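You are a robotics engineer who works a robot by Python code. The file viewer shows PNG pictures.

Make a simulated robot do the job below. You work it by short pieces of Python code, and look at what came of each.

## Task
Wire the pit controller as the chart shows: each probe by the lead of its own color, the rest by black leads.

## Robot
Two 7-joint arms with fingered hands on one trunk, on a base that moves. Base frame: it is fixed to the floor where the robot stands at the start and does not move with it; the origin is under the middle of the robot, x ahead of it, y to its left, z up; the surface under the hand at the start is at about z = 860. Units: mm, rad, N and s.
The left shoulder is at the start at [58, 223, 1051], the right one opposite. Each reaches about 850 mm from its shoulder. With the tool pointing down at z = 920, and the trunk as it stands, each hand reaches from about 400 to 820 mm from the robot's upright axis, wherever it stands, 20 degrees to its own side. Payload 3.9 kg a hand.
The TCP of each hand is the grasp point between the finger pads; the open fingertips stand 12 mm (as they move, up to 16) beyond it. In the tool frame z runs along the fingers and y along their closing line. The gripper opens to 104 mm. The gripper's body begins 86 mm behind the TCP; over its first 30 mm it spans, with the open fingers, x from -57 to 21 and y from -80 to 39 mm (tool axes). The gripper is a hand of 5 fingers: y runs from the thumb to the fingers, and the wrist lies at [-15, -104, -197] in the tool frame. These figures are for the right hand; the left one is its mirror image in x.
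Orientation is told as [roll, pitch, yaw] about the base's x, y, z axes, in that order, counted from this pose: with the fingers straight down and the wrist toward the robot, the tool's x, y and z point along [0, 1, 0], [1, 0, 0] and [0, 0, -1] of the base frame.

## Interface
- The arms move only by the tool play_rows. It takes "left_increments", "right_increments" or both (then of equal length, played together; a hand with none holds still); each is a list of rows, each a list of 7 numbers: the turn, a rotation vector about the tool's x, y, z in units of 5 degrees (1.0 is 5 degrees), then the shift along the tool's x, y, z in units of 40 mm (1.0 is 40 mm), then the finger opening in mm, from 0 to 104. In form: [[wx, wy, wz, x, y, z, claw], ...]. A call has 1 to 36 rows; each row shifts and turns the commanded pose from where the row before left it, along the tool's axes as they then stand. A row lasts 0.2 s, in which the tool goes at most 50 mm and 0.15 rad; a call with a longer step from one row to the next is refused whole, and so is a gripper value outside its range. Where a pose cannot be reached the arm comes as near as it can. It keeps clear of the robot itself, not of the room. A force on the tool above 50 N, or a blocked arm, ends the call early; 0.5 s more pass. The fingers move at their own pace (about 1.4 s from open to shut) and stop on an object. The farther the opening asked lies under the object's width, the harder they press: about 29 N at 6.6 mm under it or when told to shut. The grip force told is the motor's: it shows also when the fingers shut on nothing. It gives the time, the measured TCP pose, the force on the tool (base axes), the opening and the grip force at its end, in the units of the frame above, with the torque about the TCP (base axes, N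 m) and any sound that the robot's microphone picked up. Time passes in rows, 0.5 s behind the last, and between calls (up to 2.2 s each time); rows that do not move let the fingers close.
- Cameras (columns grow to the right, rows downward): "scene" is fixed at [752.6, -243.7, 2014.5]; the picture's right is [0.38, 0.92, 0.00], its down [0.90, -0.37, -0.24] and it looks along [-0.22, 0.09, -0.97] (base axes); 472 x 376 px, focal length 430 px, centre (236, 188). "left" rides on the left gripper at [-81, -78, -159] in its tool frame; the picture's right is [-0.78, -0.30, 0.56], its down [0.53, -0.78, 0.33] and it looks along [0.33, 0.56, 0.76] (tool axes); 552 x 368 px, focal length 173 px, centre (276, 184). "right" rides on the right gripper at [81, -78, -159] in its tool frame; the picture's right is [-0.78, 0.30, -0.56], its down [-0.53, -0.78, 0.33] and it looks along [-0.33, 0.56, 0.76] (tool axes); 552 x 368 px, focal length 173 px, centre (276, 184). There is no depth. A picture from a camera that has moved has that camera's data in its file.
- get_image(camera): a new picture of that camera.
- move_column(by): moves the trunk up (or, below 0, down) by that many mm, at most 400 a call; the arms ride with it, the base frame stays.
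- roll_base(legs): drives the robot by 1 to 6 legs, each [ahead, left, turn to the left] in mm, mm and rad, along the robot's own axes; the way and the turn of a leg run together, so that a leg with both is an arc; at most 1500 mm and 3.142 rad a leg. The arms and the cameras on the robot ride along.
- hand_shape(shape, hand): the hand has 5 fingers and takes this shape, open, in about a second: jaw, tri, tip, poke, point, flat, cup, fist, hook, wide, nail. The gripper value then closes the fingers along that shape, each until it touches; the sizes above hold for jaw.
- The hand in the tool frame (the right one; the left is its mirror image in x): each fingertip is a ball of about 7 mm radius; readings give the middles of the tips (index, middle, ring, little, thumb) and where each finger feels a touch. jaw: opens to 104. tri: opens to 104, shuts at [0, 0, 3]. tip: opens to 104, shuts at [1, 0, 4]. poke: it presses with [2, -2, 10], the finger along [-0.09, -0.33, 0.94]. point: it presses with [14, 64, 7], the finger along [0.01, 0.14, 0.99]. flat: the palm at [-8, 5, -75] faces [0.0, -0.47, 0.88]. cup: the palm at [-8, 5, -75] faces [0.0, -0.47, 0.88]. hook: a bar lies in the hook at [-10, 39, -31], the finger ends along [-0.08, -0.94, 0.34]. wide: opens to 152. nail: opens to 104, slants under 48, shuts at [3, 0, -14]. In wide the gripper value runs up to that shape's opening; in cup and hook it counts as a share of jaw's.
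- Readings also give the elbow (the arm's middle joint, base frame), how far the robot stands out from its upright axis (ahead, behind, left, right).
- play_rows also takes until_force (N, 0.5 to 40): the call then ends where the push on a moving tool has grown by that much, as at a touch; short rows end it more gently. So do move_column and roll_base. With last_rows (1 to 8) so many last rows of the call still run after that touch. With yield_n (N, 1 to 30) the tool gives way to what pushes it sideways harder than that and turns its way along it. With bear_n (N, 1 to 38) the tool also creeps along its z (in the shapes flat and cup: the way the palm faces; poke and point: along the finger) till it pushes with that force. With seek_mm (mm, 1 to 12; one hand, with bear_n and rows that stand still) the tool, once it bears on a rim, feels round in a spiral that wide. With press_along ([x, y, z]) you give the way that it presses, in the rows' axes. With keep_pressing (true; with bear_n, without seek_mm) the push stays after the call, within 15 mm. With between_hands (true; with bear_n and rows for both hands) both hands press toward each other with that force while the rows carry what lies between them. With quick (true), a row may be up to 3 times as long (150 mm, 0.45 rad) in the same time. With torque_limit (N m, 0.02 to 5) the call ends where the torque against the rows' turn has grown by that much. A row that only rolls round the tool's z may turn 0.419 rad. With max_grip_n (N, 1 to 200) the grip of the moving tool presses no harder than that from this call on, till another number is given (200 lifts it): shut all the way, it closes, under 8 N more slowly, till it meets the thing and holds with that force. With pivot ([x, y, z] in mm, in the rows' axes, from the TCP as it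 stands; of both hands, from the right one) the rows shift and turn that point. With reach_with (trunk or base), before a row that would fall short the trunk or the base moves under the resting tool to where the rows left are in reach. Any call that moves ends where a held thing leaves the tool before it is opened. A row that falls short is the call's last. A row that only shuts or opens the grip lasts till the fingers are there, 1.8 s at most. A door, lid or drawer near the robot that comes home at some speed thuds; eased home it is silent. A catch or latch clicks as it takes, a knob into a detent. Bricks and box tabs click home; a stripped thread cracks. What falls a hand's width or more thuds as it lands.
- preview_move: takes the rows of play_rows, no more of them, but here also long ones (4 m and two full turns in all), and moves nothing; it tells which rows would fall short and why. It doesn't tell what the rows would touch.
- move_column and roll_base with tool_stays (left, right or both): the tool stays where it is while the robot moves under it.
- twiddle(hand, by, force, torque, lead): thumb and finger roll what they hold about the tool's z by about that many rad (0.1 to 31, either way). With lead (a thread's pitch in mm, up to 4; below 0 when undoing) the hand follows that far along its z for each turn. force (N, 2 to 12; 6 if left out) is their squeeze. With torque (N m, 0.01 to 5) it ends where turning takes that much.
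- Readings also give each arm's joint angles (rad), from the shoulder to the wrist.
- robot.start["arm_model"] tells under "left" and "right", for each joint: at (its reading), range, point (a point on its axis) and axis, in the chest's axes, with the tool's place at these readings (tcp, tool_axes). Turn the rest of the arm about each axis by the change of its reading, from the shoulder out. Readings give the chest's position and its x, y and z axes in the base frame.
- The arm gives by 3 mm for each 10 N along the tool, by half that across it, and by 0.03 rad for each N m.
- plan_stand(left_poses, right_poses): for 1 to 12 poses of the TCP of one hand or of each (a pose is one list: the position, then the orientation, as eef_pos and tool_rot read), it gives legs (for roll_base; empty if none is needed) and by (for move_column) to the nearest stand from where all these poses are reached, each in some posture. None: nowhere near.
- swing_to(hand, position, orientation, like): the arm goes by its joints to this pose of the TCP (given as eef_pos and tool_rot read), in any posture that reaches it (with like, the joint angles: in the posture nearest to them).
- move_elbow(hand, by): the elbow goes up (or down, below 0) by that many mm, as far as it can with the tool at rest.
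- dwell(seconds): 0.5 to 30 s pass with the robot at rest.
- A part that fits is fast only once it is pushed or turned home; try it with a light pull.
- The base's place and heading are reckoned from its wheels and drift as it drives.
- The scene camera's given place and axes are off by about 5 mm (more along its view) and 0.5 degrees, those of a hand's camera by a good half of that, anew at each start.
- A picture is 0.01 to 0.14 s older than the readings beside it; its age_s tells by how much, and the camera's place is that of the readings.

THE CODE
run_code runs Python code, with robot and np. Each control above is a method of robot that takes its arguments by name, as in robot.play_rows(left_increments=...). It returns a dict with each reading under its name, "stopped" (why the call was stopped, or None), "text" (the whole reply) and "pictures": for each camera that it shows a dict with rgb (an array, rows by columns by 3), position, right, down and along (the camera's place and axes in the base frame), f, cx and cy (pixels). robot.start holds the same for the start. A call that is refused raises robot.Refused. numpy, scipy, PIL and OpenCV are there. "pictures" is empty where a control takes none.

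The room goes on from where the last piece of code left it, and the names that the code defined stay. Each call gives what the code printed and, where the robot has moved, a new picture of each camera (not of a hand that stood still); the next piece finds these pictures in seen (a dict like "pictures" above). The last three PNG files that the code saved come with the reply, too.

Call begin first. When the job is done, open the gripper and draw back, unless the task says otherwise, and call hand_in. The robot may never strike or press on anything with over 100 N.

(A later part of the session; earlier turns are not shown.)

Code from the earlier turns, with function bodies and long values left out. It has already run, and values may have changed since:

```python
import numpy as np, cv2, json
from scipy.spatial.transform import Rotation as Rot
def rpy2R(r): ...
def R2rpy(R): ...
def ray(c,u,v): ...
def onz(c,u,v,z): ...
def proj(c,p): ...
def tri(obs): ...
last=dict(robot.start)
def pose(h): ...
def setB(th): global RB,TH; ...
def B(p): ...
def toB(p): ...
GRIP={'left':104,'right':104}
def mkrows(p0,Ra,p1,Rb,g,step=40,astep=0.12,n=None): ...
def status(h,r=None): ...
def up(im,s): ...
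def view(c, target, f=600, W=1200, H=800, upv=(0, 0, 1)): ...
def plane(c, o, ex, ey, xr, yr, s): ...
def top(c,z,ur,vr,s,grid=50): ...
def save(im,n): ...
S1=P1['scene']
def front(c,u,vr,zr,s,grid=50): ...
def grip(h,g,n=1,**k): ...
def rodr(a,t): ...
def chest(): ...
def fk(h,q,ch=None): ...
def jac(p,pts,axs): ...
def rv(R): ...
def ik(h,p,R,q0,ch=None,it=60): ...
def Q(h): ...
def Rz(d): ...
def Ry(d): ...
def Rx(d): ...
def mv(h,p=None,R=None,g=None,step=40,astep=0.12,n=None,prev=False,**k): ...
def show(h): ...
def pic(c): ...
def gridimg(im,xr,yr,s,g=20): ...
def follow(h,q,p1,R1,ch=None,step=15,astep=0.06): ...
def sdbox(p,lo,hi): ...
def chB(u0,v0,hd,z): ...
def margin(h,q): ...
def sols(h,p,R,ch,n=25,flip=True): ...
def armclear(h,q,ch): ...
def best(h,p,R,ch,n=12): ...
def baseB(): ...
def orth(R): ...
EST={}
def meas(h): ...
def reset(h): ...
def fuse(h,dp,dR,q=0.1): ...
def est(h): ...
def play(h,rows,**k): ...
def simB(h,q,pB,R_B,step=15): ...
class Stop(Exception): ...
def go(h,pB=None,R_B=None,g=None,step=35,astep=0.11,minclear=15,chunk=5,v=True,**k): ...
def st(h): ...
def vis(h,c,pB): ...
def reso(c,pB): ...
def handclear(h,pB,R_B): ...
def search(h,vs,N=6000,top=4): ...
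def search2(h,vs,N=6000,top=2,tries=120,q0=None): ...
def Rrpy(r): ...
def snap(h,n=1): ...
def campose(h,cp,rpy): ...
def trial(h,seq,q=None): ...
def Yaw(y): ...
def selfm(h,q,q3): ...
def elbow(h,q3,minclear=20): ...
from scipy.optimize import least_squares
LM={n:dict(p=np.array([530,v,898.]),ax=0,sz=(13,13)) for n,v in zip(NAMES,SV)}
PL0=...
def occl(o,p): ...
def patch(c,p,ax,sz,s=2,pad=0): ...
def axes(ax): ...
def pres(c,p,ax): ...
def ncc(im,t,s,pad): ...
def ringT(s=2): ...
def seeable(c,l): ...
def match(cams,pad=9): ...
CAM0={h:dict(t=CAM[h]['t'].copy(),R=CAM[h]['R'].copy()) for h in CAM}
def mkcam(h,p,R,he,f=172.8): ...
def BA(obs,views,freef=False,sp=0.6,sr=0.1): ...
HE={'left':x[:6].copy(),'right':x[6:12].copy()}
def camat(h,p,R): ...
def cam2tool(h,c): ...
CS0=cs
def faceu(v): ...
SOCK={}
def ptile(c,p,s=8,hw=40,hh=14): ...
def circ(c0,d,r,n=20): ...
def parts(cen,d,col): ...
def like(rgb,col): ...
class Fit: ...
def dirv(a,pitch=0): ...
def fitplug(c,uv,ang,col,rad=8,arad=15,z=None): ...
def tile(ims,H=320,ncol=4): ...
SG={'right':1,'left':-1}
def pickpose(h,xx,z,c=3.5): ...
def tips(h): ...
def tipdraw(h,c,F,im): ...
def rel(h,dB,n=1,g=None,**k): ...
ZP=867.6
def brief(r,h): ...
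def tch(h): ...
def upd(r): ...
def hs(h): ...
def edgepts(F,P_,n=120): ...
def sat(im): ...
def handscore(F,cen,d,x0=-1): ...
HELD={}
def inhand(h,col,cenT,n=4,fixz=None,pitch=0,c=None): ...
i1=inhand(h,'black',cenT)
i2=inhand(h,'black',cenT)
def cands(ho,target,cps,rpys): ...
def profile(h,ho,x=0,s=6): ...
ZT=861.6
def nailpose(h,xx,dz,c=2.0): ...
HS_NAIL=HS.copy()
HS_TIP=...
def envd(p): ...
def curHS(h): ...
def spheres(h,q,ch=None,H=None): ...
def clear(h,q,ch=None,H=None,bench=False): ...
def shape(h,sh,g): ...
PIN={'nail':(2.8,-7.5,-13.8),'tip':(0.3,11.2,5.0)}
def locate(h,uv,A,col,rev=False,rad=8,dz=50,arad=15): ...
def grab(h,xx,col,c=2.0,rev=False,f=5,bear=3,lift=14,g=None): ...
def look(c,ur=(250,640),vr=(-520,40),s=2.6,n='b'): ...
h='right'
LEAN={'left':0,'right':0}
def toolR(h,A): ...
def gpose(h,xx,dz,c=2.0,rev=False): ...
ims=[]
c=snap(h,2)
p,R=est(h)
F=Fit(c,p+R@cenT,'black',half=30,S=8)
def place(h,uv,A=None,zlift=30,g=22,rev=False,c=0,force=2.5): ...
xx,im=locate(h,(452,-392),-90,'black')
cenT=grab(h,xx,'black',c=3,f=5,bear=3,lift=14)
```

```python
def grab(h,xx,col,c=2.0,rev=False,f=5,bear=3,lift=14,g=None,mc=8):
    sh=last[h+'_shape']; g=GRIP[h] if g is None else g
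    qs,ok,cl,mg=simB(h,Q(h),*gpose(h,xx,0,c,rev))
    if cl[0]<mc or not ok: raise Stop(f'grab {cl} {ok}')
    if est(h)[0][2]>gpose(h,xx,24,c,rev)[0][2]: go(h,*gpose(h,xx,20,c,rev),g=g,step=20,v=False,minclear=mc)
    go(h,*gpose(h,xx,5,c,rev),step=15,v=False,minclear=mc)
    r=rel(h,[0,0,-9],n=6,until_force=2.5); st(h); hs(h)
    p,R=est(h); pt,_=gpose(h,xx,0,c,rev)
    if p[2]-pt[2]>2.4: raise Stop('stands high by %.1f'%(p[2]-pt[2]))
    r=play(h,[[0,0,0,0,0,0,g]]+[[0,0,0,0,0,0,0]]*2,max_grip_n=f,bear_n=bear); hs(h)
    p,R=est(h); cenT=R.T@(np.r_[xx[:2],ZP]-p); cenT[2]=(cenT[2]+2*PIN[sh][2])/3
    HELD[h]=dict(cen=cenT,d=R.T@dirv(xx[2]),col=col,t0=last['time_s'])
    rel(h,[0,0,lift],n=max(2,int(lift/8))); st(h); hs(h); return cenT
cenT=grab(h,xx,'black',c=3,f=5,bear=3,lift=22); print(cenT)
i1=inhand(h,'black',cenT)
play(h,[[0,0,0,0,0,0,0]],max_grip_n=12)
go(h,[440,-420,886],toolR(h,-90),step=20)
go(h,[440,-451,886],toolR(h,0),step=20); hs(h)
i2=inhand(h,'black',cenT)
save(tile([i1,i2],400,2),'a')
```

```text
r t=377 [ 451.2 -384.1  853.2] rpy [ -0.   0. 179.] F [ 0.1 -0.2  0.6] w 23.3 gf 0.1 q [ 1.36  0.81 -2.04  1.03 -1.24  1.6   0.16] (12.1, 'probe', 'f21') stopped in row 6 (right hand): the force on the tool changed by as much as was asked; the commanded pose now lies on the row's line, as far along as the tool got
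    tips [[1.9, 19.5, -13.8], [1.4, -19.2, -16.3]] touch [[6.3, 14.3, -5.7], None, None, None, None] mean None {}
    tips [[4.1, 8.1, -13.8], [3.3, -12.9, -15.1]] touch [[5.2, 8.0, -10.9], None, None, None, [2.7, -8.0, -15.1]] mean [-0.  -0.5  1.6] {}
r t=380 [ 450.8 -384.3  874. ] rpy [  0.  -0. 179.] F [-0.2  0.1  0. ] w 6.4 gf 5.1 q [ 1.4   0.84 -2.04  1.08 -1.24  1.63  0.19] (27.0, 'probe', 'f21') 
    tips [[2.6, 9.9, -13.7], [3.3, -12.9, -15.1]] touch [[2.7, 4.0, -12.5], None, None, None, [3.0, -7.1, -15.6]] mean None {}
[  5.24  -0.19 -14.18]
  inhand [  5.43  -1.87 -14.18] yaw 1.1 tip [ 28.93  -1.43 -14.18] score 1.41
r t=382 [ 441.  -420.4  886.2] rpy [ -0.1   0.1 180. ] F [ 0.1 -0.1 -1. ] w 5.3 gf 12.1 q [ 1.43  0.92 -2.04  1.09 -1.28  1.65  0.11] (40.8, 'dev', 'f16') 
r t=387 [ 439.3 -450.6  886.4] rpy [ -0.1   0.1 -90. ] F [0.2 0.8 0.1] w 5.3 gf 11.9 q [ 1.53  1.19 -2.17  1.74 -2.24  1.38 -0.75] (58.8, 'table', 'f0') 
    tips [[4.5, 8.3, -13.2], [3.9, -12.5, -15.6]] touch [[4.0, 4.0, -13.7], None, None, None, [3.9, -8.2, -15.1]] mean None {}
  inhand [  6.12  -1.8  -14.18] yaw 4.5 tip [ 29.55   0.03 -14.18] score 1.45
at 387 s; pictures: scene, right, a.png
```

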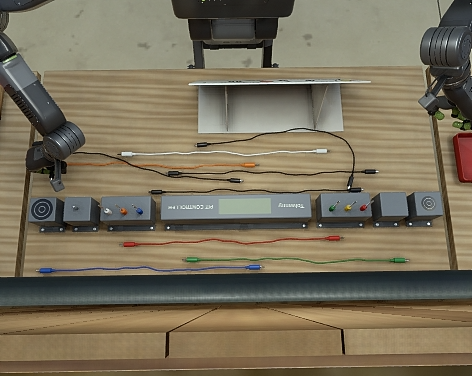

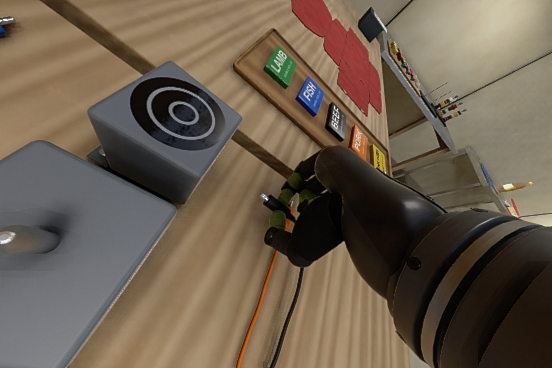

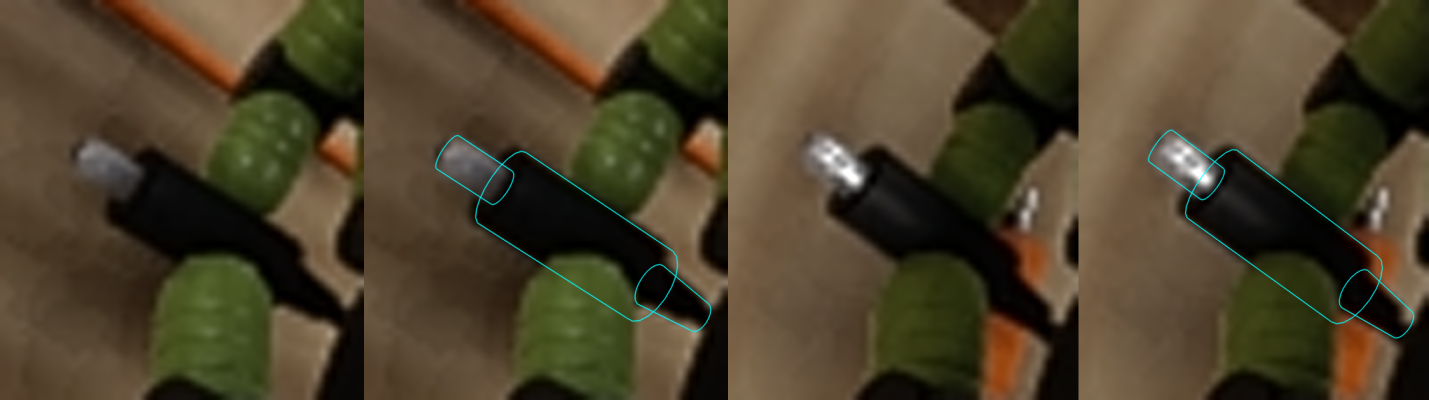

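```python
NRM=np.array([1,-0.0058,0]); NRM/=np.linalg.norm(NRM)
def hyp(h,share=0.5):
    # split the apparent skew between yaw and pitch, keeping the pin tip on the same camera ray
    H=HELD[h]; s=SG[h]; o=CAM0[h]['t']+HE[h][:3]; ray_=(H['tip']-o)/(H['tip']-o)[2]
    L=23.5 if H['col']=='black' else 28; dy=H['d'][1]*L
    tip=H['tip']-ray_*(share*dy/ray_[1]); d=tip-H['cen']; return tip,d/np.linalg.norm(d)
def inspose(h,name,rho,gap,share=0.3,corr=1.0,off=(0,0)):
    tip,d=hyp(h,share); s=SG[h]
    R=Rz(-0.33)@Rx(s*rho)@Yaw(-90*s)
    ax=np.cross(d,[s,0,0]); R=R@Rot.from_rotvec(ax*corr).as_matrix()
    return SOCK[name]+[0,off[0],off[1]]-NRM*gap-R@tip,R
def tippos(h,name,share=0.3):
    p,R=est(h); t=p+R@hyp(h,share)[0]-SOCK[name]; return t
print(hyp(h,0.3)); p,R=inspose(h,'dFAN',0,10); print(p,R, Rx(20)@Yaw(-90))
go(h,p,R,step=20); print(tippos(h,'dFAN')); hs(h)
i1=inhand(h,'black',cenT)
save(tile([i1],400,2),'a')
```

```text
(array([ 29.9 ,  -0.52, -15.14]), array([ 1.  ,  0.05, -0.04]))
[ 481.66 -453.38  886.18] [[ 1.    0.05 -0.04]
 [ 0.05 -1.   -0.  ]
 [-0.04 -0.   -1.  ]] [[ 1.    0.    0.  ]
 [ 0.   -0.94  0.34]
 [ 0.   -0.34 -0.94]]
r t=388 [ 482.3 -453.2  886.1] rpy [ -2.2  -0.1 -87.2] F [ 0.4  0.3 -0.6] w 5.3 gf 11.9 q [ 1.52  1.07 -2.14  1.57 -2.17  1.35 -0.88] (34.7, 'dev', 'f4') 
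[-9.41  0.31 -0.06]
    tips [[4.5, 8.3, -13.2], [3.6, -12.9, -14.9]] touch [[3.7, 4.0, -14.0], None, None, None, [3.4, -7.9, -15.1]] mean None {}
  inhand [  6.38  -1.81 -14.18] yaw -1.1 tip [ 29.88  -2.28 -14.18] score 1.89
at 388 s; pictures: scene, right, a.png
```

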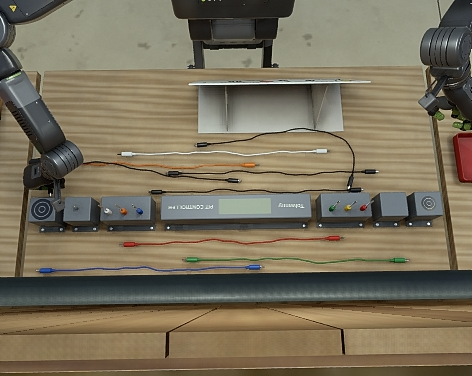

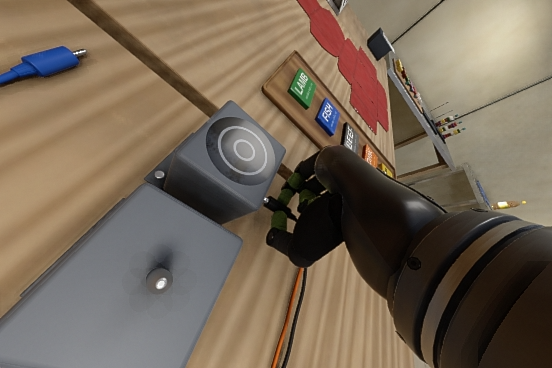

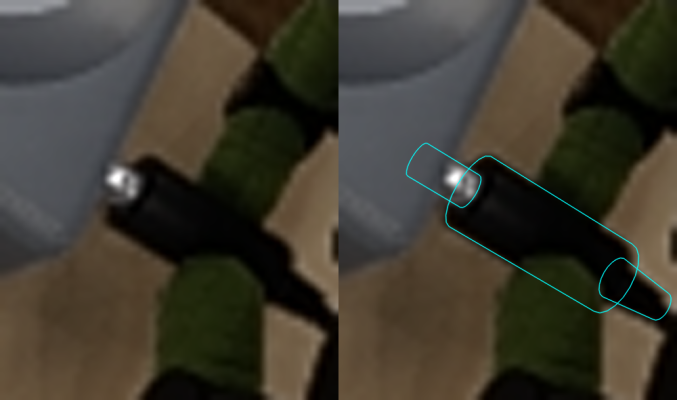

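```python
HELD[h].update(cen=np.array([6.2,-1.8,-14.2]),d=np.array([1,0.015,0]),tip=np.array([29.7,-1.45,-14.2]))
p,R=inspose(h,'dFAN',0,6); go(h,p,R,step=20); print(tippos(h,'dFAN'))
r=rel(h,NRM*16,n=8,until_force=3); st(h); hs(h); print(tippos(h,'dFAN')); print(r['text'][-330:])
```

```text
r t=389 [ 486.2 -453.3  885.5] rpy [ -0.5   0.  -89.7] F [ 0.6  0.7 -0.4] w 5.3 gf 11.7 q [ 1.51  1.07 -2.13  1.55 -2.17  1.35 -0.84] (35.1, 'dev', 'f4') 
[-6.   -0.12 -0.52]
r t=391 [ 494.7 -453.3  885.9] rpy [ -0.5   0.1 -89.7] F [-1.9 -0.9  0. ] w 5.3 gf 11.6 q [ 1.5   1.05 -2.12  1.52 -2.15  1.34 -0.85] (28.6, 'dev', 'f4') stopped in row 7 (right hand): the force on the tool changed by as much as was asked; the commanded pose now lies on the row's line, as far along as the tool got
    tips [[4.5, 8.3, -13.2], [1.8, -12.7, -15.3]] touch [[3.6, 4.2, -14.2], None, None, None, [2.4, -8.5, -14.2]] mean None {}
[ 2.47 -0.15 -0.1 ]
8]
stands out: [468.0, 298.0, 618.0, 571.0]
chest position: [53.1, 36.1, 1279.1]
chest axes: [[0.9282, -0.3721, -0.0002], [0.3721, 0.9282, -0.0001], [0.0002, 0.0, 1.0]]
stopped in row 7 (right hand): the force on the tool changed by as much as was asked; the commanded pose now lies on the row's line, as far along as the tool got
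at 391 s; pictures: scene, right
```

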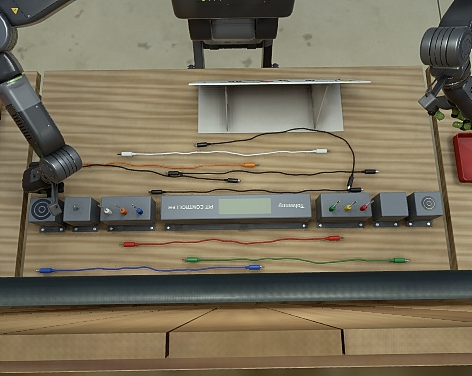

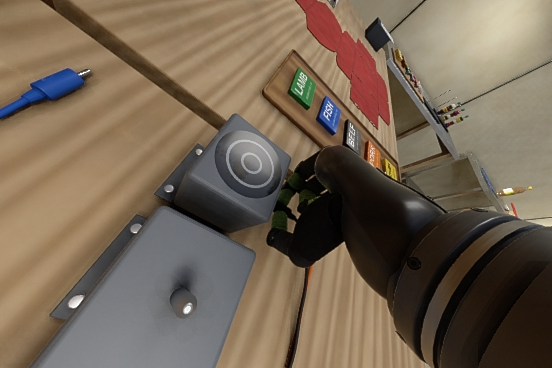

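```python
def tail(r):
    t=r['text']; return t[t.index('chest axes'):].split('\n',1)[1] if '\n' in t[t.index('chest axes'):] else ''
def plugimg(h,S=8):
    c=snap(h,2); p,R=est(h); H=HELD[h]; F=Fit(c,p+R@H['cen'],H['col'],half=35,S=S); return np.hstack([F.im,F.draw(p+R@H['cen'],R@H['d'])])
i0=plugimg(h)
pa=[float(a) for a in est(h)[1].T@NRM]
r=play(h,[[0,0,0,0,0,0,0]]*6,bear_n=10,seek_mm=4,press_along=pa,max_grip_n=16); st(h); hs(h); print(tippos(h,'dFAN')); print(tail(r)); print([k for k in r if k not in robot.start])
save(tile([i0,plugimg(h)],400,1),'a')
```

```text
r t=408 [ 499.4 -451.7  891.2] rpy [  3.5  -0.1 -89.6] F [-4.8  0.6 -2.7] w 4.4 gf 16.1 q [ 1.49  1.08 -2.09  1.57 -2.22  1.33 -0.8 ] (29.7, 'dev', 'f1') 
    tips [[4.5, 8.3, -13.2], [3.5, -12.9, -15.6]] touch [[4.4, 4.1, -12.9], None, None, None, [4.4, -7.9, -14.8]] mean [-5.9  0.3 -0.6] {}
[6.19 1.63 7.25]

['left_mean force', 'right_mean force', 'right_touch', "right joints allow a turn about the tool's z of", 'the right tool went since the first touch']
at 408 s; pictures: scene, right, a.png
```

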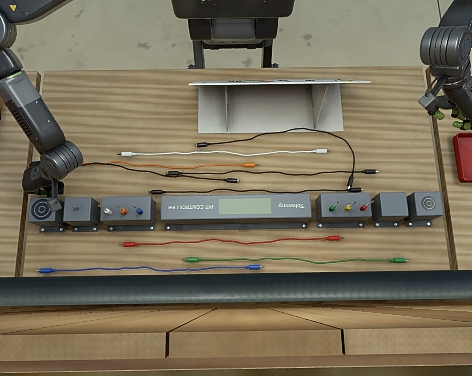

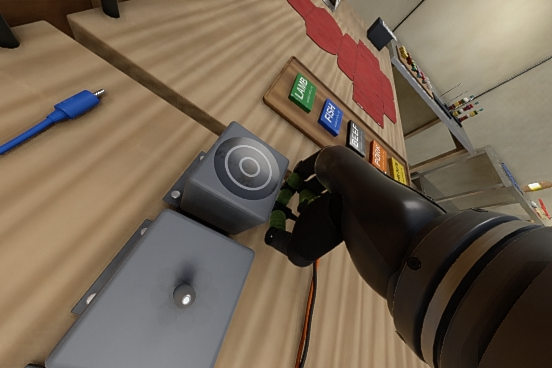

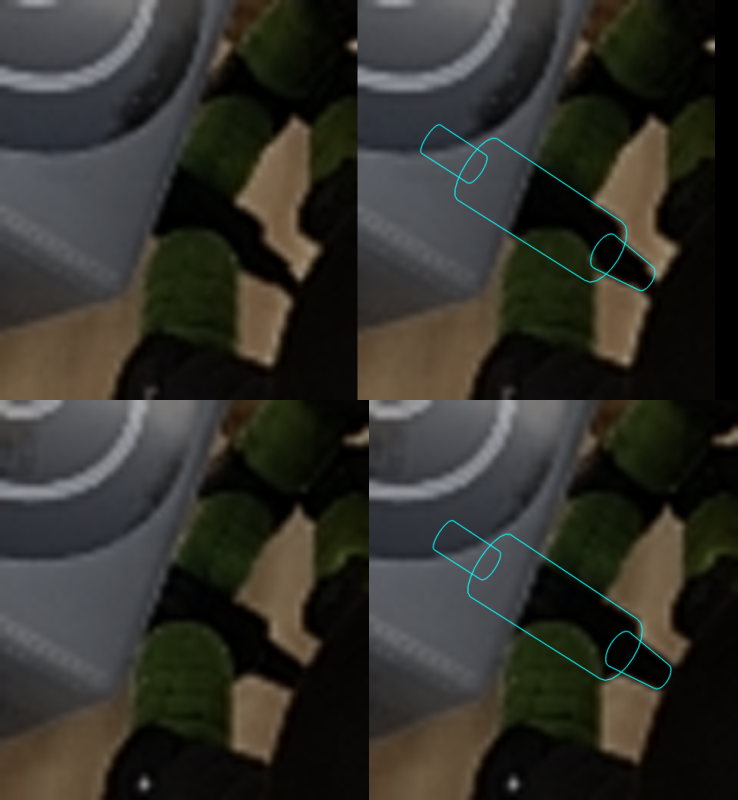

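```python
print(r['text'])
```

```text
time_s: 407.7
left_eef_pos: [579.3, 329.6, 1130.9]
left_tool_rot: [-0.003, -0.006, 0.668]
left_ft_force: [0.2, -0.3, -0.6]
left_mean force: [-0.03, 0.01, 0.05]
left_ft_torque: [-0.02, -0.01, 0.02]
left_gripper_width: 22.7
left_grasp_force: 0.0
left_shape: nail
left_fingertips: [[-1.6, 18.0, -14.0], [10.0, -4.0, -47.4], [24.5, -6.7, -55.1], [36.7, -7.4, -61.7], [-1.9, -17.0, -15.8]]
left_joint angles: [2.409, 1.557, -2.239, 2.203, -2.119, 1.751, -1.548]
left_elbow: [316.5, 524.7, 1284.5]
right_eef_pos: [298.1, -604.6, 891.4]
right_tool_rot: [0.06, -0.002, -1.941]
right_ft_force: [-4.2, 2.3, -2.7]
right_mean force: [-5.4, 2.49, -0.62]
right_ft_torque: [0.0, -0.02, -0.05]
right_gripper_width: 4.4
right_grasp_force: 16.1
right_shape: nail
right_fingertips: [[4.5, 8.3, -13.2], [-8.9, -1.6, -59.4], [-25.1, -4.0, -65.4], [-37.1, -4.4, -70.7], [3.5, -12.9, -15.6]]
right_touch: [[4.4, 4.1, -12.9], -, -, -, [4.4, -7.9, -14.8]]
right_joint angles: [1.487, 1.079, -2.089, 1.566, -2.22, 1.328, -0.796]
right_elbow: [58.4, -509.3, 1254.2]
right joints allow a turn about the tool's z of: [4.363, -1.571]
the right tool went since the first touch: [3.9, -0.1, 4.6]
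trunk travel left (down, up): [-394.0, -3.0]
robot x, y, heading: [81.9, 27.1, -0.381]
stands out: [462.0, 298.0, 617.0, 575.0]
chest position: [51.6, 36.6, 1280.4]
chest axes: [[0.9281, -0.3722, 0.0003], [0.3722, 0.9281, 0.0], [-0.0003, 0.0001, 1.0]]
at 408 s; pictures: none, as the robot has not moved
```

```python
def fmean(h): return toB(last[h+'_mean force'])
def steppush(h,name,n,d=1.0,fmax=16):
    for i in range(n):
        e=EST[h]; rows=mkrows(e['p'],e['R'],e['p']+B(NRM*d),e['R'],GRIP[h],n=1)+[[0,0,0,0,0,0,GRIP[h]]]*2
        r=play(h,rows); f=fmean(h); print('  tip',tippos(h,name).round(1),'F',f.round(1),'tips',tips(h)[[0,4]].tolist(),'touch',[t for t in last.get(h+'_touch',[]) if t],r.get('heard',''),r['stopped'] or '')
        if -f[0]>fmax or r['stopped']: break
p,R=inspose(h,'dFAN',0,-3.5); go(h,p,R,n=None) if False else None
e=EST[h]; play(h,mkrows(e['p'],e['R'],B(p),RB@R,0,n=4)+[[0,0,0,0,0,0,0]]*2); st(h); hs(h); print(tippos(h,'dFAN'))
i0=plugimg(h)
steppush(h,'dFAN',8,fmax=13)
save(tile([i0,plugimg(h)],400,1),'a')
```

```text
r t=409 [ 496.4 -452.8  886.2] rpy [ -0.1   0.  -89.5] F [-3.5  1.1  0.3] w 4.7 gf 16.3 q [ 1.48  1.05 -2.09  1.52 -2.17  1.35 -0.86] (27.7, 'dev', 'f4') 
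    tips [[4.5, 8.3, -13.2], [3.5, -12.9, -15.6]] touch [[4.0, 3.4, -13.5], None, None, None, [4.1, -7.8, -15.1]] mean [-3.1  1.3  1.5] {}
[4.09 0.45 0.42]
  tip [4.9 0.5 0.4] F [-4.2  1.7  1.1] tips [[4.5, 8.3, -13.2], [3.5, -12.9, -15.6]] touch [[3.7, 4.7, -13.5], [3.8, -8.7, -14.8]]  
  tip [5.7 0.4 0.6] F [-5.7  0.9  0.9] tips [[4.5, 8.3, -13.2], [3.5, -12.9, -15.6]] touch [[3.9, 4.3, -14.5], [3.5, -7.8, -15.6]]  
  tip [6.2 0.3 0.6] F [-7.   0.3  1.4] tips [[4.5, 8.3, -13.2], [3.5, -12.9, -15.6]] touch [[4.0, 3.5, -14.2], [3.9, -8.1, -14.6]]  
  tip [6.8 0.4 0.7] F [-7.8  1.   1.2] tips [[4.5, 8.3, -13.2], [3.0, -13.5, -15.1]] touch [[4.0, 4.2, -14.0], [3.2, -7.9, -15.2]]  
  tip [7.2 0.2 0.7] F [-9.1  1.   1. ] tips [[4.5, 8.3, -13.2], [3.0, -13.5, -15.1]] touch [[3.8, 3.8, -14.0], [3.3, -8.1, -15.5]]  
  tip [8.1 0.2 0.8] F [-10.    0.7   1.7] tips [[4.5, 8.3, -13.2], [3.0, -13.5, -15.1]] touch [[3.2, 4.1, -14.0], [3.0, -8.7, -15.2]]  
  tip [8.8 0.1 1. ] F [-9.4  1.   1.2] tips [[4.5, 8.3, -13.2], [3.0, -13.5, -15.1]] touch [[4.7, 3.8, -14.2], [3.3, -7.6, -15.0]]  
  tip [ 9.8 -0.2  1.2] F [-9.3  0.5  1.6] tips [[4.5, 8.3, -13.2], [3.0, -13.5, -15.1]] touch [[4.5, 3.5, -13.5], [2.7, -7.8, -15.1]] snap
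at 415 s; pictures: scene, right, a.png
```

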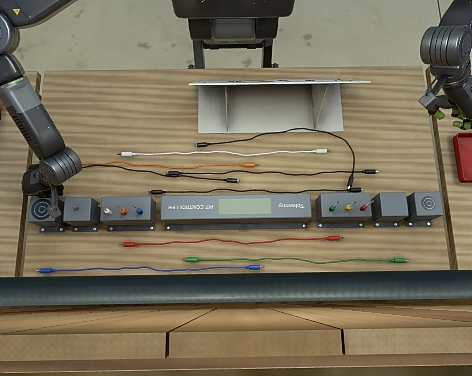

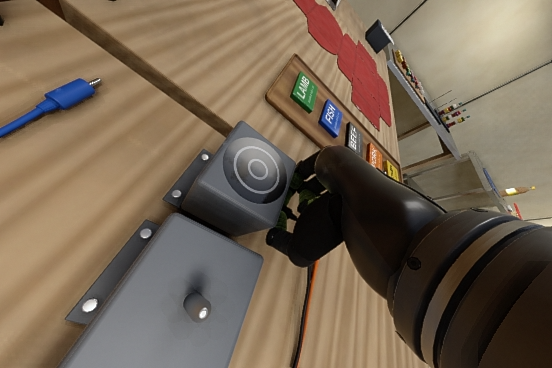

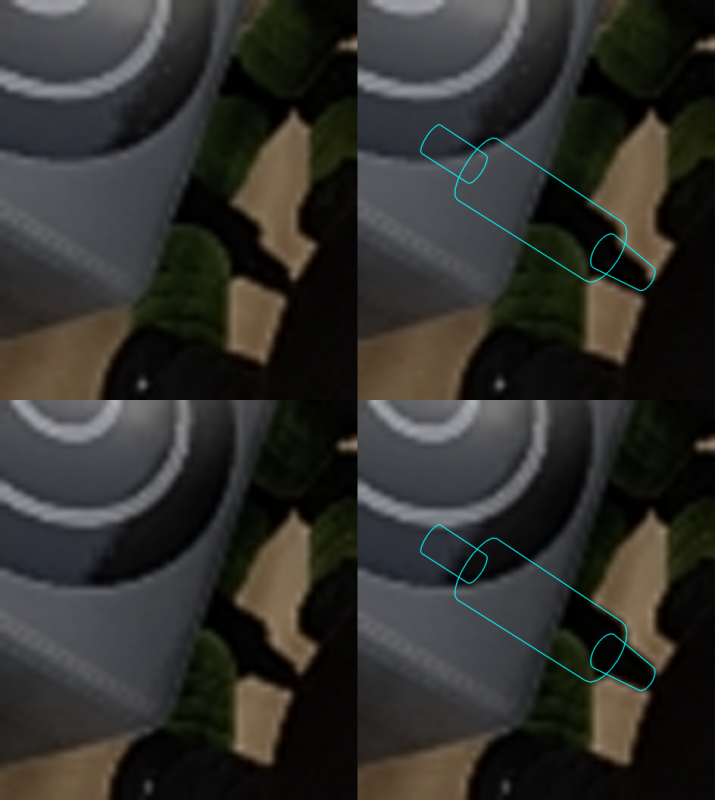

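```python
steppush(h,'dFAN',3,d=0.8,fmax=13)
def relax(h,name,ftarget=2.0):
    for i in range(8):
        f=-fmean(h)[0]
        if f<-ftarget+0.7: break
        d=float(np.clip((f+ftarget)*0.28,0.4,2.5)); steppush(h,name,1,d=-d)
relax(h,'dFAN')
```

```text
tip [10.3 -0.4  1.1] F [-9.3  1.4  2. ] tips [[4.5, 8.3, -13.2], [3.0, -13.5, -15.1]] touch [[3.4, 3.0, -13.6], [2.7, -8.0, -15.1]]  
  tip [10.8 -0.3  1. ] F [-10.1   0.9   1.7] tips [[4.5, 8.3, -13.2], [3.0, -13.5, -15.1]] touch [[3.3, 4.3, -13.6], [2.7, -7.3, -14.8]]  
  tip [11.2 -0.3  1.1] F [-11.7   1.8   1.5] tips [[4.5, 8.3, -13.2], [3.0, -13.5, -15.1]] touch [[3.7, 4.0, -14.7], [2.4, -7.7, -14.4]]  
  tip [ 9.2 -0.2  1.1] F [-9.2  1.1  1.6] tips [[4.5, 8.3, -13.2], [3.0, -13.5, -15.1]] touch [[4.6, 3.4, -14.1], [3.0, -8.4, -15.5]]  
  tip [ 7.5 -0.4  1.3] F [-5.8  0.8  1.5] tips [[4.5, 8.3, -13.2], [3.7, -12.4, -15.3]] touch [[4.4, 4.1, -14.8], [3.9, -8.4, -15.3]]  
  tip [ 6.4 -0.4  1.4] F [-1.6 -0.2  0.6] tips [[4.5, 8.3, -13.2], [3.7, -12.4, -15.3]] touch [[3.8, 4.2, -14.1], [3.8, -8.9, -15.4]]  
  tip [ 6.7 -0.1  1.1] F [ 0.6 -0.3  1.9] tips [[4.5, 8.3, -13.2], [3.7, -12.4, -15.3]] touch [[4.2, 4.0, -15.0], [3.5, -8.6, -15.1]]  
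  tip [7.  0.1 0.9] F [ 1.7 -0.3  2.2] tips [[4.5, 8.3, -13.2], [5.0, -12.3, -14.9]] touch [[3.7, 3.5, -13.9], [5.2, -7.3, -14.4]]
at 420 s; pictures: scene
```

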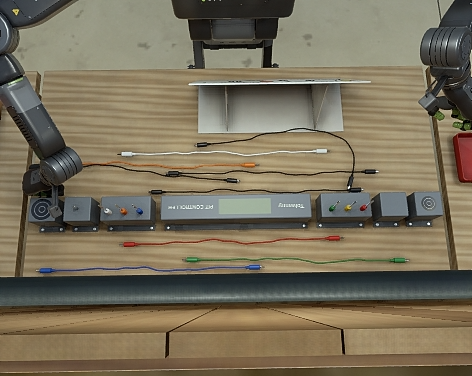

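```python
rel(h,NRM*0.8); play(h,[[0,0,0,0,0,0,22]]*2); st(h); hs(h)
rel(h,[-3,0,30],n=3); st(h)
go(h,[440,-470,940],Yaw(-75))
def seat(h,name,col,c=None,S=8):
    if c is None: c=snap(h,4)
    cen=SOCK[name]-NRM*14; F=Fit(c,cen,col,half=35,S=S)
    gs=np.arange(-3,10,0.25); sc=[F.edge(cen-NRM*g,NRM) for g in gs]; g=gs[int(np.argmax(sc))]
    print('  seat',name,'gap %.2f'%g,'score %.2f'%max(sc),'cam',(toB(c['position'])-SOCK[name]).round())
    return np.hstack([F.im,F.draw(cen-NRM*g,NRM)])
i1=seat(h,'dFAN','black')
go(h,[400,-540,930],Yaw(-70)); i2=seat(h,'dFAN','black')
save(tile([i1,i2],450,1),'a')
```

```text
r t=422 [ 500.3 -452.9  886.1] rpy [ -0.1  -0.  -89.5] F [0.2 0.2 0.5] w 22.7 gf 0.1 q [ 1.48  1.04 -2.08  1.51 -2.17  1.35 -0.86] (23.6, 'dev', 'f4') 
    tips [[1.7, 16.8, -14.4], [2.0, -19.3, -15.2]] touch None mean [ 0.6 -0.1  0.8] {}
r t=424 [ 497.2 -452.6  915.9] rpy [ -0.1  -0.  -89.5] F [-0.3  0.2  0. ] w 22.7 gf 0.1 q [ 1.54  1.09 -2.06  1.57 -2.16  1.41 -0.89] (27.7, 'dev', 'f1') 
r t=425 [ 439.5 -470.3  939.4] rpy [ -0.1  -0.1 -74.9] F [ 0.3 -0.7  0. ] w 22.7 gf 0.1 q [ 1.61  1.38 -2.09  1.87 -2.36  1.35 -1.1 ] (84.4, 'dev', 'f1') 
  seat dFAN gap 0.50 score 41.80 cam [-25.  81. 196.]
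r t=427 [ 400.6 -540.7  930.1] rpy [  0.1   0.1 -70.1] F [-0.6 -0.7 -0.6] w 22.7 gf 0.3 q [ 1.58  1.58 -2.08  1.81 -2.42  1.14 -1.33] (102.0, 'table', 'f0') 
  seat dFAN gap 1.00 score 42.77 cam [-73.  15. 187.]
at 427 s; pictures: scene, right, a.png
```

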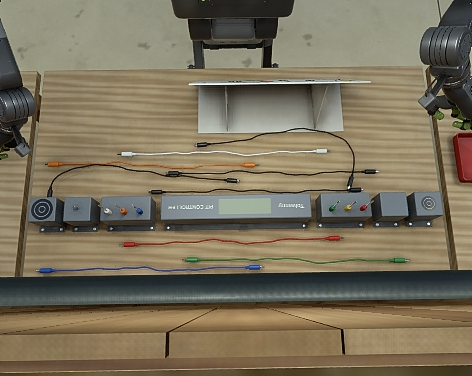

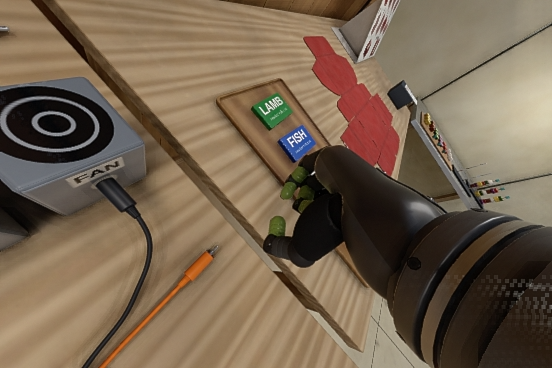

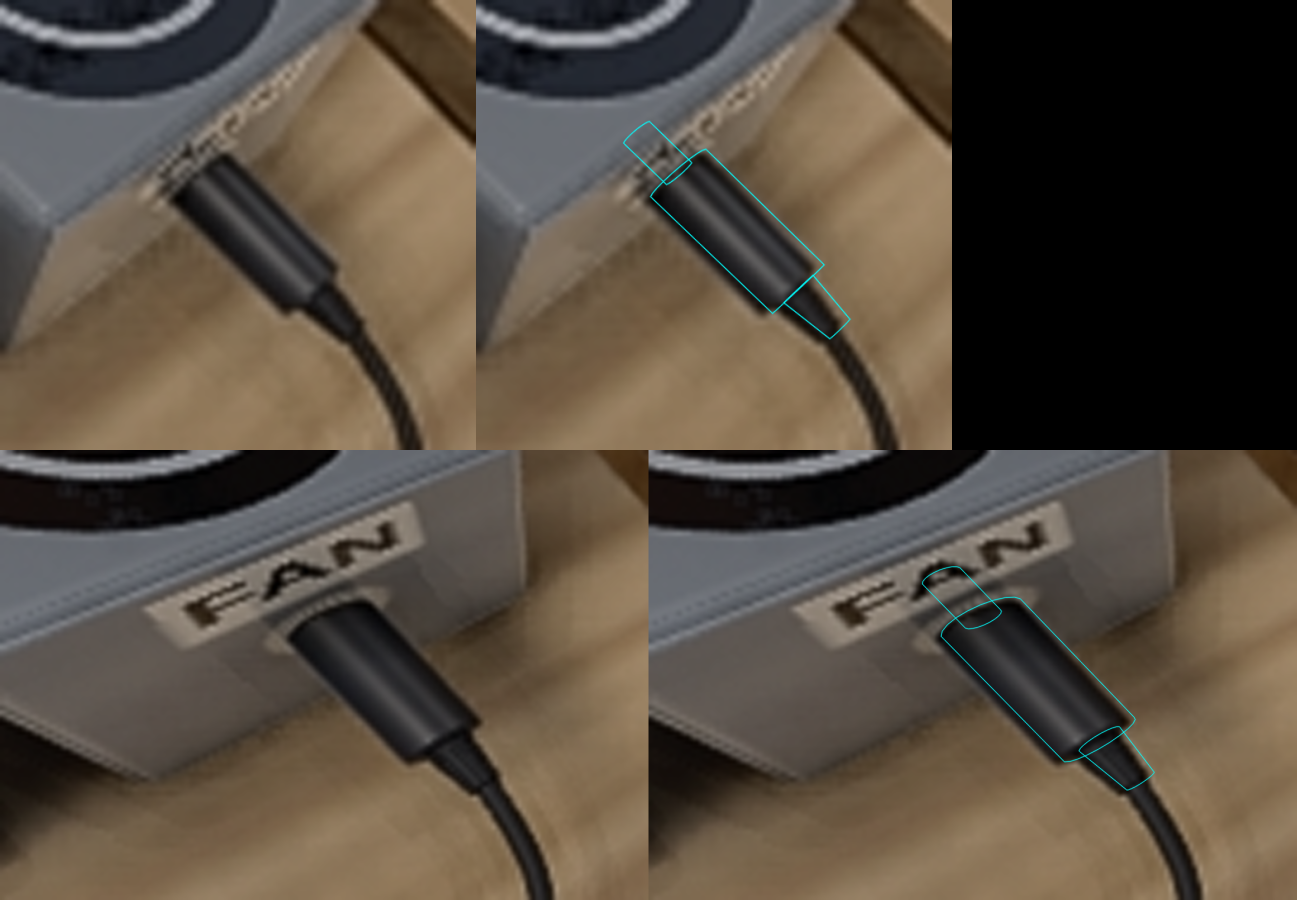

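```python
COL=dict(K='black',W='white',O='orange',R='red',G='green',B='blue',Y='yellow')
TR={}
for n in PL0:
    l=LM[n]; idx=[i for i,c in enumerate(CS0) if seeable(c,l)]
    sc=[pres(CS0[i],l['p'],2) for i in idx]; xs=[]
    for k in np.argsort(sc)[::-1][:3]:
        try: xs.append(fitplug(CS0[idx[k]],PL0[n],90 if n[-1]=='L' else -90,COL[n[0]],rad=7.5,arad=0)[0])
        except Exception as e: pass
    if xs: TR[n]=np.median(xs,0); print(n,TR[n].round(1),np.std(xs,0).round(1))
X=[];U=[]
for n in TR:
    if n=='YL' or n=='YR': continue
    x_,sc,_=fitplug(S1,TR[n][:2]+[11,0],TR[n][2],COL[n[0]],rad=10,arad=0); X.append(B(np.r_[TR[n][:2],ZP])); U.append(proj(S1,B(np.r_[x_[:2],ZP])))
X=np.array(X);U=np.array(U)
def scam(x):
    A=orth(np.array([S1['right'],S1['down'],S1['along']]).T)@cv2.Rodrigues(np.radians(x[3:]))[0]
    return dict(position=np.array(S1['position'])+x[:3],right=A[:,0],down=A[:,1],along=A[:,2],f=S1['f'],cx=S1['cx'],cy=S1['cy'])
s=least_squares(lambda x:np.r_[(proj(scam(x),X)-U).ravel()/0.4,x/[8,8,12,.6,.6,.6]],np.zeros(6),loss='soft_l1'); print(s.x,np.abs(proj(scam(s.x),X)-U).max(1).round(1))
SC=scam(s.x)
def scene(n=4):
    c=dict(SC); c['rgb']=np.mean([pic('scene')['rgb'].astype(float) for _ in range(n)],0).round().astype(np.uint8); return c
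def over(n='c',ur=(150,800),vr=(-540,640),s=1.45):
    im=top(scene(),866,ur,vr,s)
    for u in range(200,800,50):
        for v in range(-500,650,50): cv2.circle(im,(int((vr[1]-v)*s),int((ur[1]-u)*s)),1,(255,255,0),-1)
    save(im,n)
over()
```

```text
K1L [365.6 446.8  89.5] [0.  0.3 0.1]
K1R [ 362.  -104.9  -90.2] [0.2 0.2 0.1]
WL [387.8 295.6  89.7] [0.1 0.3 0.1]
WR [ 384.7 -256.2  -90.2] [0.3 0.2 0.2]
OL [424.4 105.5  89.4] [0.1 0.4 0.2]
OR [ 418.7 -446.4  -90.5] [0.2 0.7 0.3]
K2L [451.2 428.   89.4] [0.1 0.2 0.1]
K2R [ 444.2 -123.9  -90.8] [0.2 0.1 0.1]
K3L [470.7 206.6  89.6] [0.2 0.5 0.2]
K3R [ 467.3 -344.8  -90.3] [0.1 0.2 0.2]
K4L [500.7 382.3  89.5] [0.  0.  0.1]
K4R [ 497.3 -169.5  -90.4] [0.1 0.1 0.1]
RL [635.5 310.9  90.1] [0.1 0.2 0.3]
RR [ 640.2 -239.2  -89.2] [0.4 0.6 0.7]
GL [698.2 480.6  87.8] [0.4 0.2 0.4]
GR [684.6 -70.6 -90.7] [0.2 0.4 0.7]
BL [708.   93.8  89.5] [0.1 0.4 0.2]
BR [ 704.4 -457.5  -90.9] [0. 0. 0.]
YL [752.6 426.9  87.6] [0.3 0.8 1.7]
YR [ 731.3 -119.3  -94.3] [0.5 1.2 2.3]
[-5.96 -4.76  8.96  0.46  0.1   0.42] [0.4 0.2 0.2 0.2 0.5 0.2 0.2 0.1 0.  0.1 0.2 0.1 0.2 0.1 0.2 0.4 0.1 0.2]
at 427 s; pictures: c.png
```

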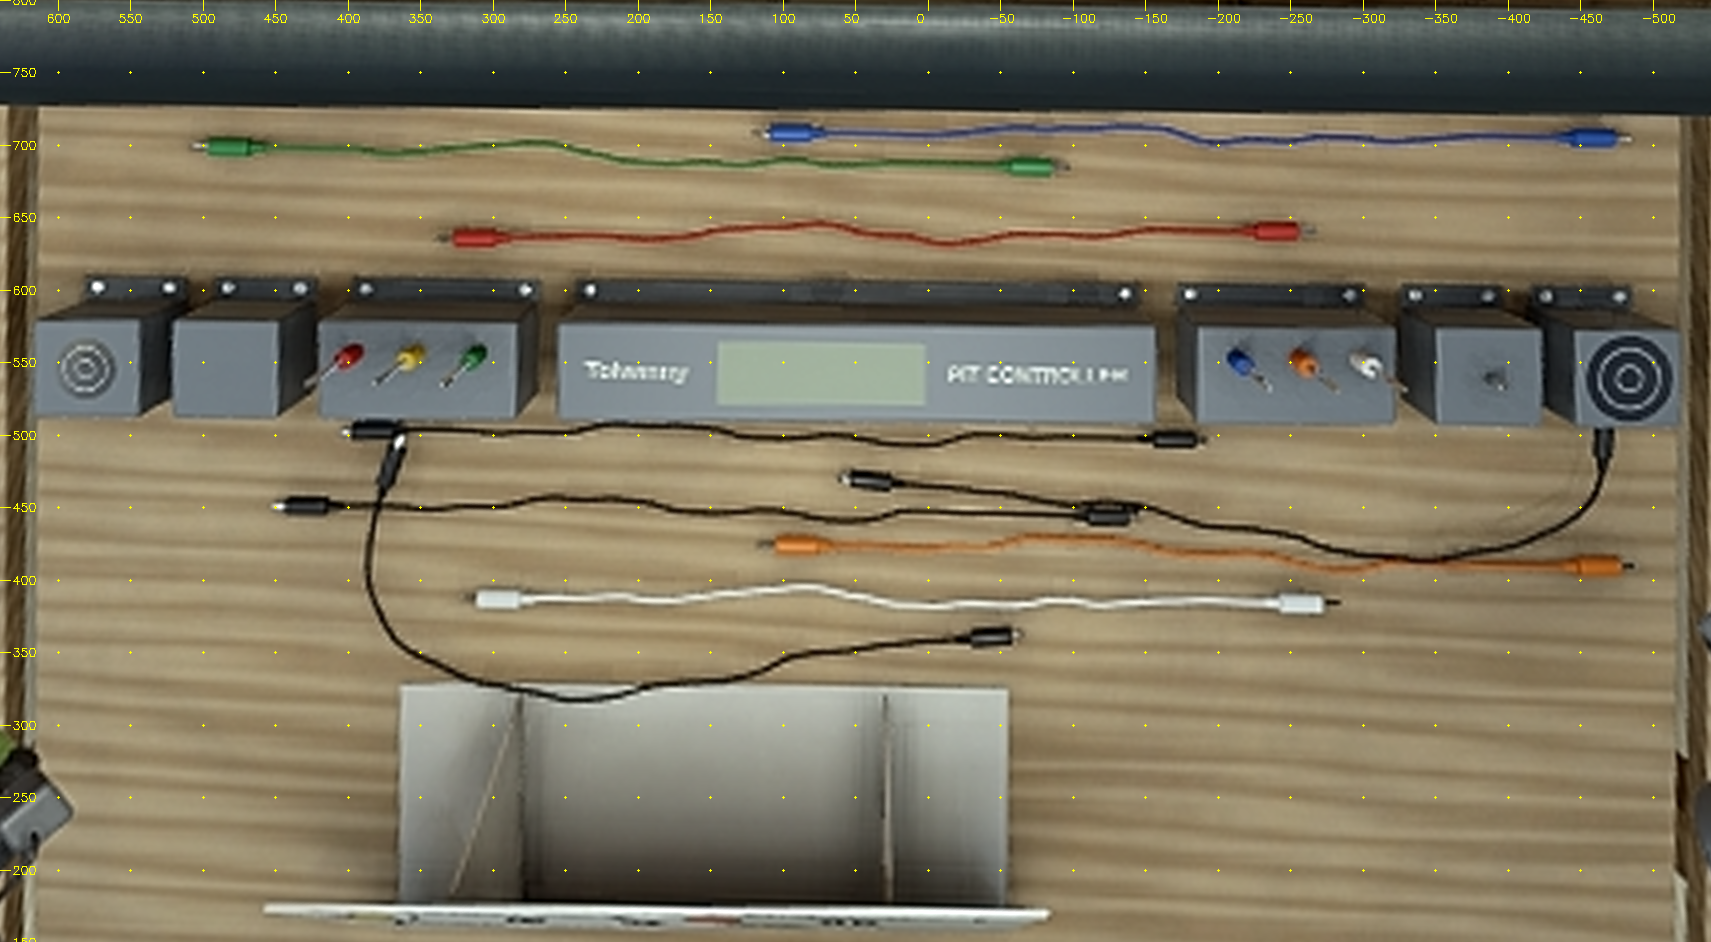

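```python
go(h,[420,-330,1010],Yaw(-80),v=False); shape(h,'tip',2)
LEAN[h]=-15
def rakepose(h,uv,A,dz): return gpose(h,np.r_[uv,A],dz,c=0)
seq=[rakepose(h,(470,-165),0,110),rakepose(h,(513.3,-165),0,30),rakepose(h,(513.3,-165),0,1),rakepose(h,(482,-165),0,1)]
q=trial(h,seq)
LEAN[h]=-35
trial(h,[gpose(h,np.array([450,-170,-90]),110),gpose(h,np.array([469,-170,-90]),0)],q)
LEAN[h]=-15
```

```text
r [ 468. -165.  983.] [ 15.   0. -90.] True (39.4, 'chart', 'wrist') 0.11 [ 1.53  0.62 -1.9   2.04 -2.06  1.89 -0.04] sees [-8] [-459] res 0.11
r [ 512. -165.  903.] [ 15.   0. -90.] True (17.2, 'dev', 'f0') 0.16 [ 1.4   0.52 -1.97  1.75 -2.19  1.72 -0.11] sees [-44] [-459] res 0.18
r [ 512. -165.  874.] [ 15.   0. -90.] True (17.4, 'dev', 'f0') 0.31 [ 1.35  0.5  -1.99  1.7  -2.23  1.67 -0.1 ] sees [-82] [-459] res 0.23
r [ 480. -165.  874.] [ 15.   0. -90.] True (26.1, 'table', 'f0') 0.29 [ 1.34  0.53 -2.01  1.81 -2.24  1.72 -0.02] sees [-44] [-459] res 0.18
r [ 450. -165.  982.] [ 35.   0. 180.] True (32.2, 'table', 'f14') 0.0 [ 1.48  0.35 -1.91  1.33 -1.28  2.01  1.21] sees [-8] [-459] res 0.01
r [ 469. -165.  872.] [ 35.   0. 180.] True (-1.4, 'dev', 'f20') 0.03 [ 1.28  0.19 -1.98  0.96 -1.42  1.88  1.01] sees [-82] [-366] res 0.25
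at 435 s; pictures: scene, right
```

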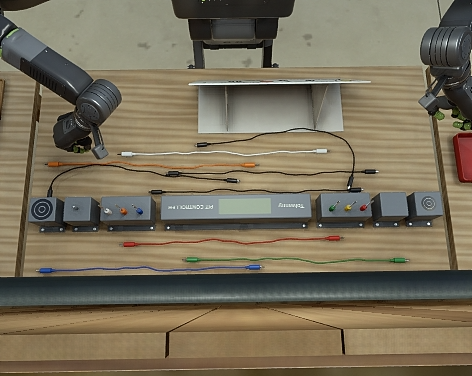

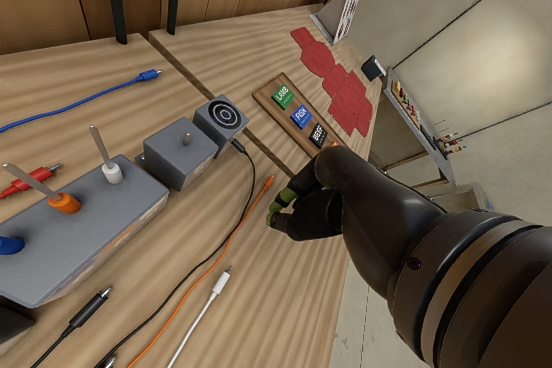

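```python
if Q(h)[2]>-2.0: elbow(h,-2.15)
go(h,*seq[0]); go(h,*rakepose(h,(513.3,-167),0,30),step=20); go(h,*rakepose(h,(513.3,-167),0,16),step=10)
r=rel(h,[0,0,-20],n=8,until_force=2.5); st(h); hs(h); print(rakepose(h,(513.3,-167),0,0)[0])
```

```text
r t=436 [ 467.  -166.4  983.5] rpy [ 14.8  -0.  -90. ] F [ 0.  -0.6  0.3] w 0.3 gf 16.5 q [ 1.66  0.58 -2.04  2.06 -1.97  1.8   0.02] (37.6, 'chart', 'wrist') 
r t=439 [ 512.7 -167.2  902.9] rpy [ 15.   -0.1 -89.9] F [ 0.2 -0.  -0.3] w 0.3 gf 15.8 q [ 1.5   0.49 -2.1   1.78 -2.11  1.64 -0.05] (17.6, 'dev', 'f0') 
r t=440 [ 512.  -166.5  888.8] rpy [ 15.   -0.1 -89.9] F [ 0.5 -0.  -0.4] w 0.3 gf 15.8 q [ 1.48  0.48 -2.11  1.75 -2.13  1.63 -0.04] (18.3, 'dev', 'f0') 
r t=442 [ 512.2 -165.3  872.8] rpy [ 14.9  -0.2 -89.8] F [-0.   0.3 -0.5] w 0.3 gf 16.1 q [ 1.44  0.46 -2.12  1.72 -2.15  1.61 -0.04] (18.4, 'dev', 'f0') stopped in row 8 (right hand): the force on the tool changed by as much as was asked; the commanded pose now lies on the row's line, as far along as the tool got
    tips [[2.1, 2.9, 5.1], [-3.9, -5.4, 3.2]] touch None mean None {}
[ 511.72 -167.    872.55]
at 442 s; pictures: scene, right
```

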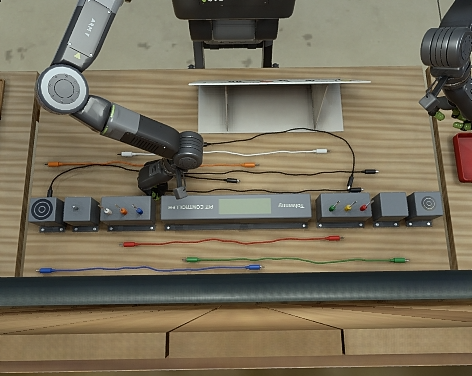

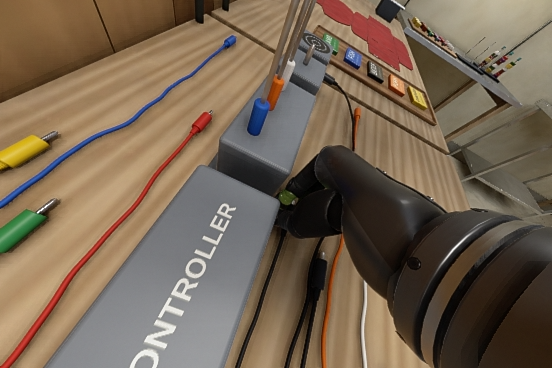

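```python
rel(h,[0,0,0.7]); r=rel(h,[-36,0,0],n=6,until_force=6); st(h); hs(h)
rel(h,[4,0,40],n=3); play(h,[[0,0,0,0,0,0,18]])
go(h,[450,-200,990],toolR(h,-20),v=False)
c=snap(h,3); look(c,(330,560),(-330,60),3.6)
xx,sc,im=fitplug(c,(464,-170),-90,'black',rad=10,arad=30); print(xx,sc); save(tile([im],400),'a')
```

```text
r t=447 [ 476.2 -165.6  875.1] rpy [ 15.   -0.1 -89.8] F [-0.1 -0.3 -0.5] w 0.3 gf 16.4 q [ 1.44  0.49 -2.13  1.85 -2.16  1.66  0.06] (30.2, 'table', 'f14') 
    tips [[1.7, 1.2, 2.8], [-3.7, -8.0, 3.9]] touch None mean None {}
[ 460.38 -166.72  -99.85] 62.57554626464844
at 450 s; pictures: scene, right, b.png, a.png
```

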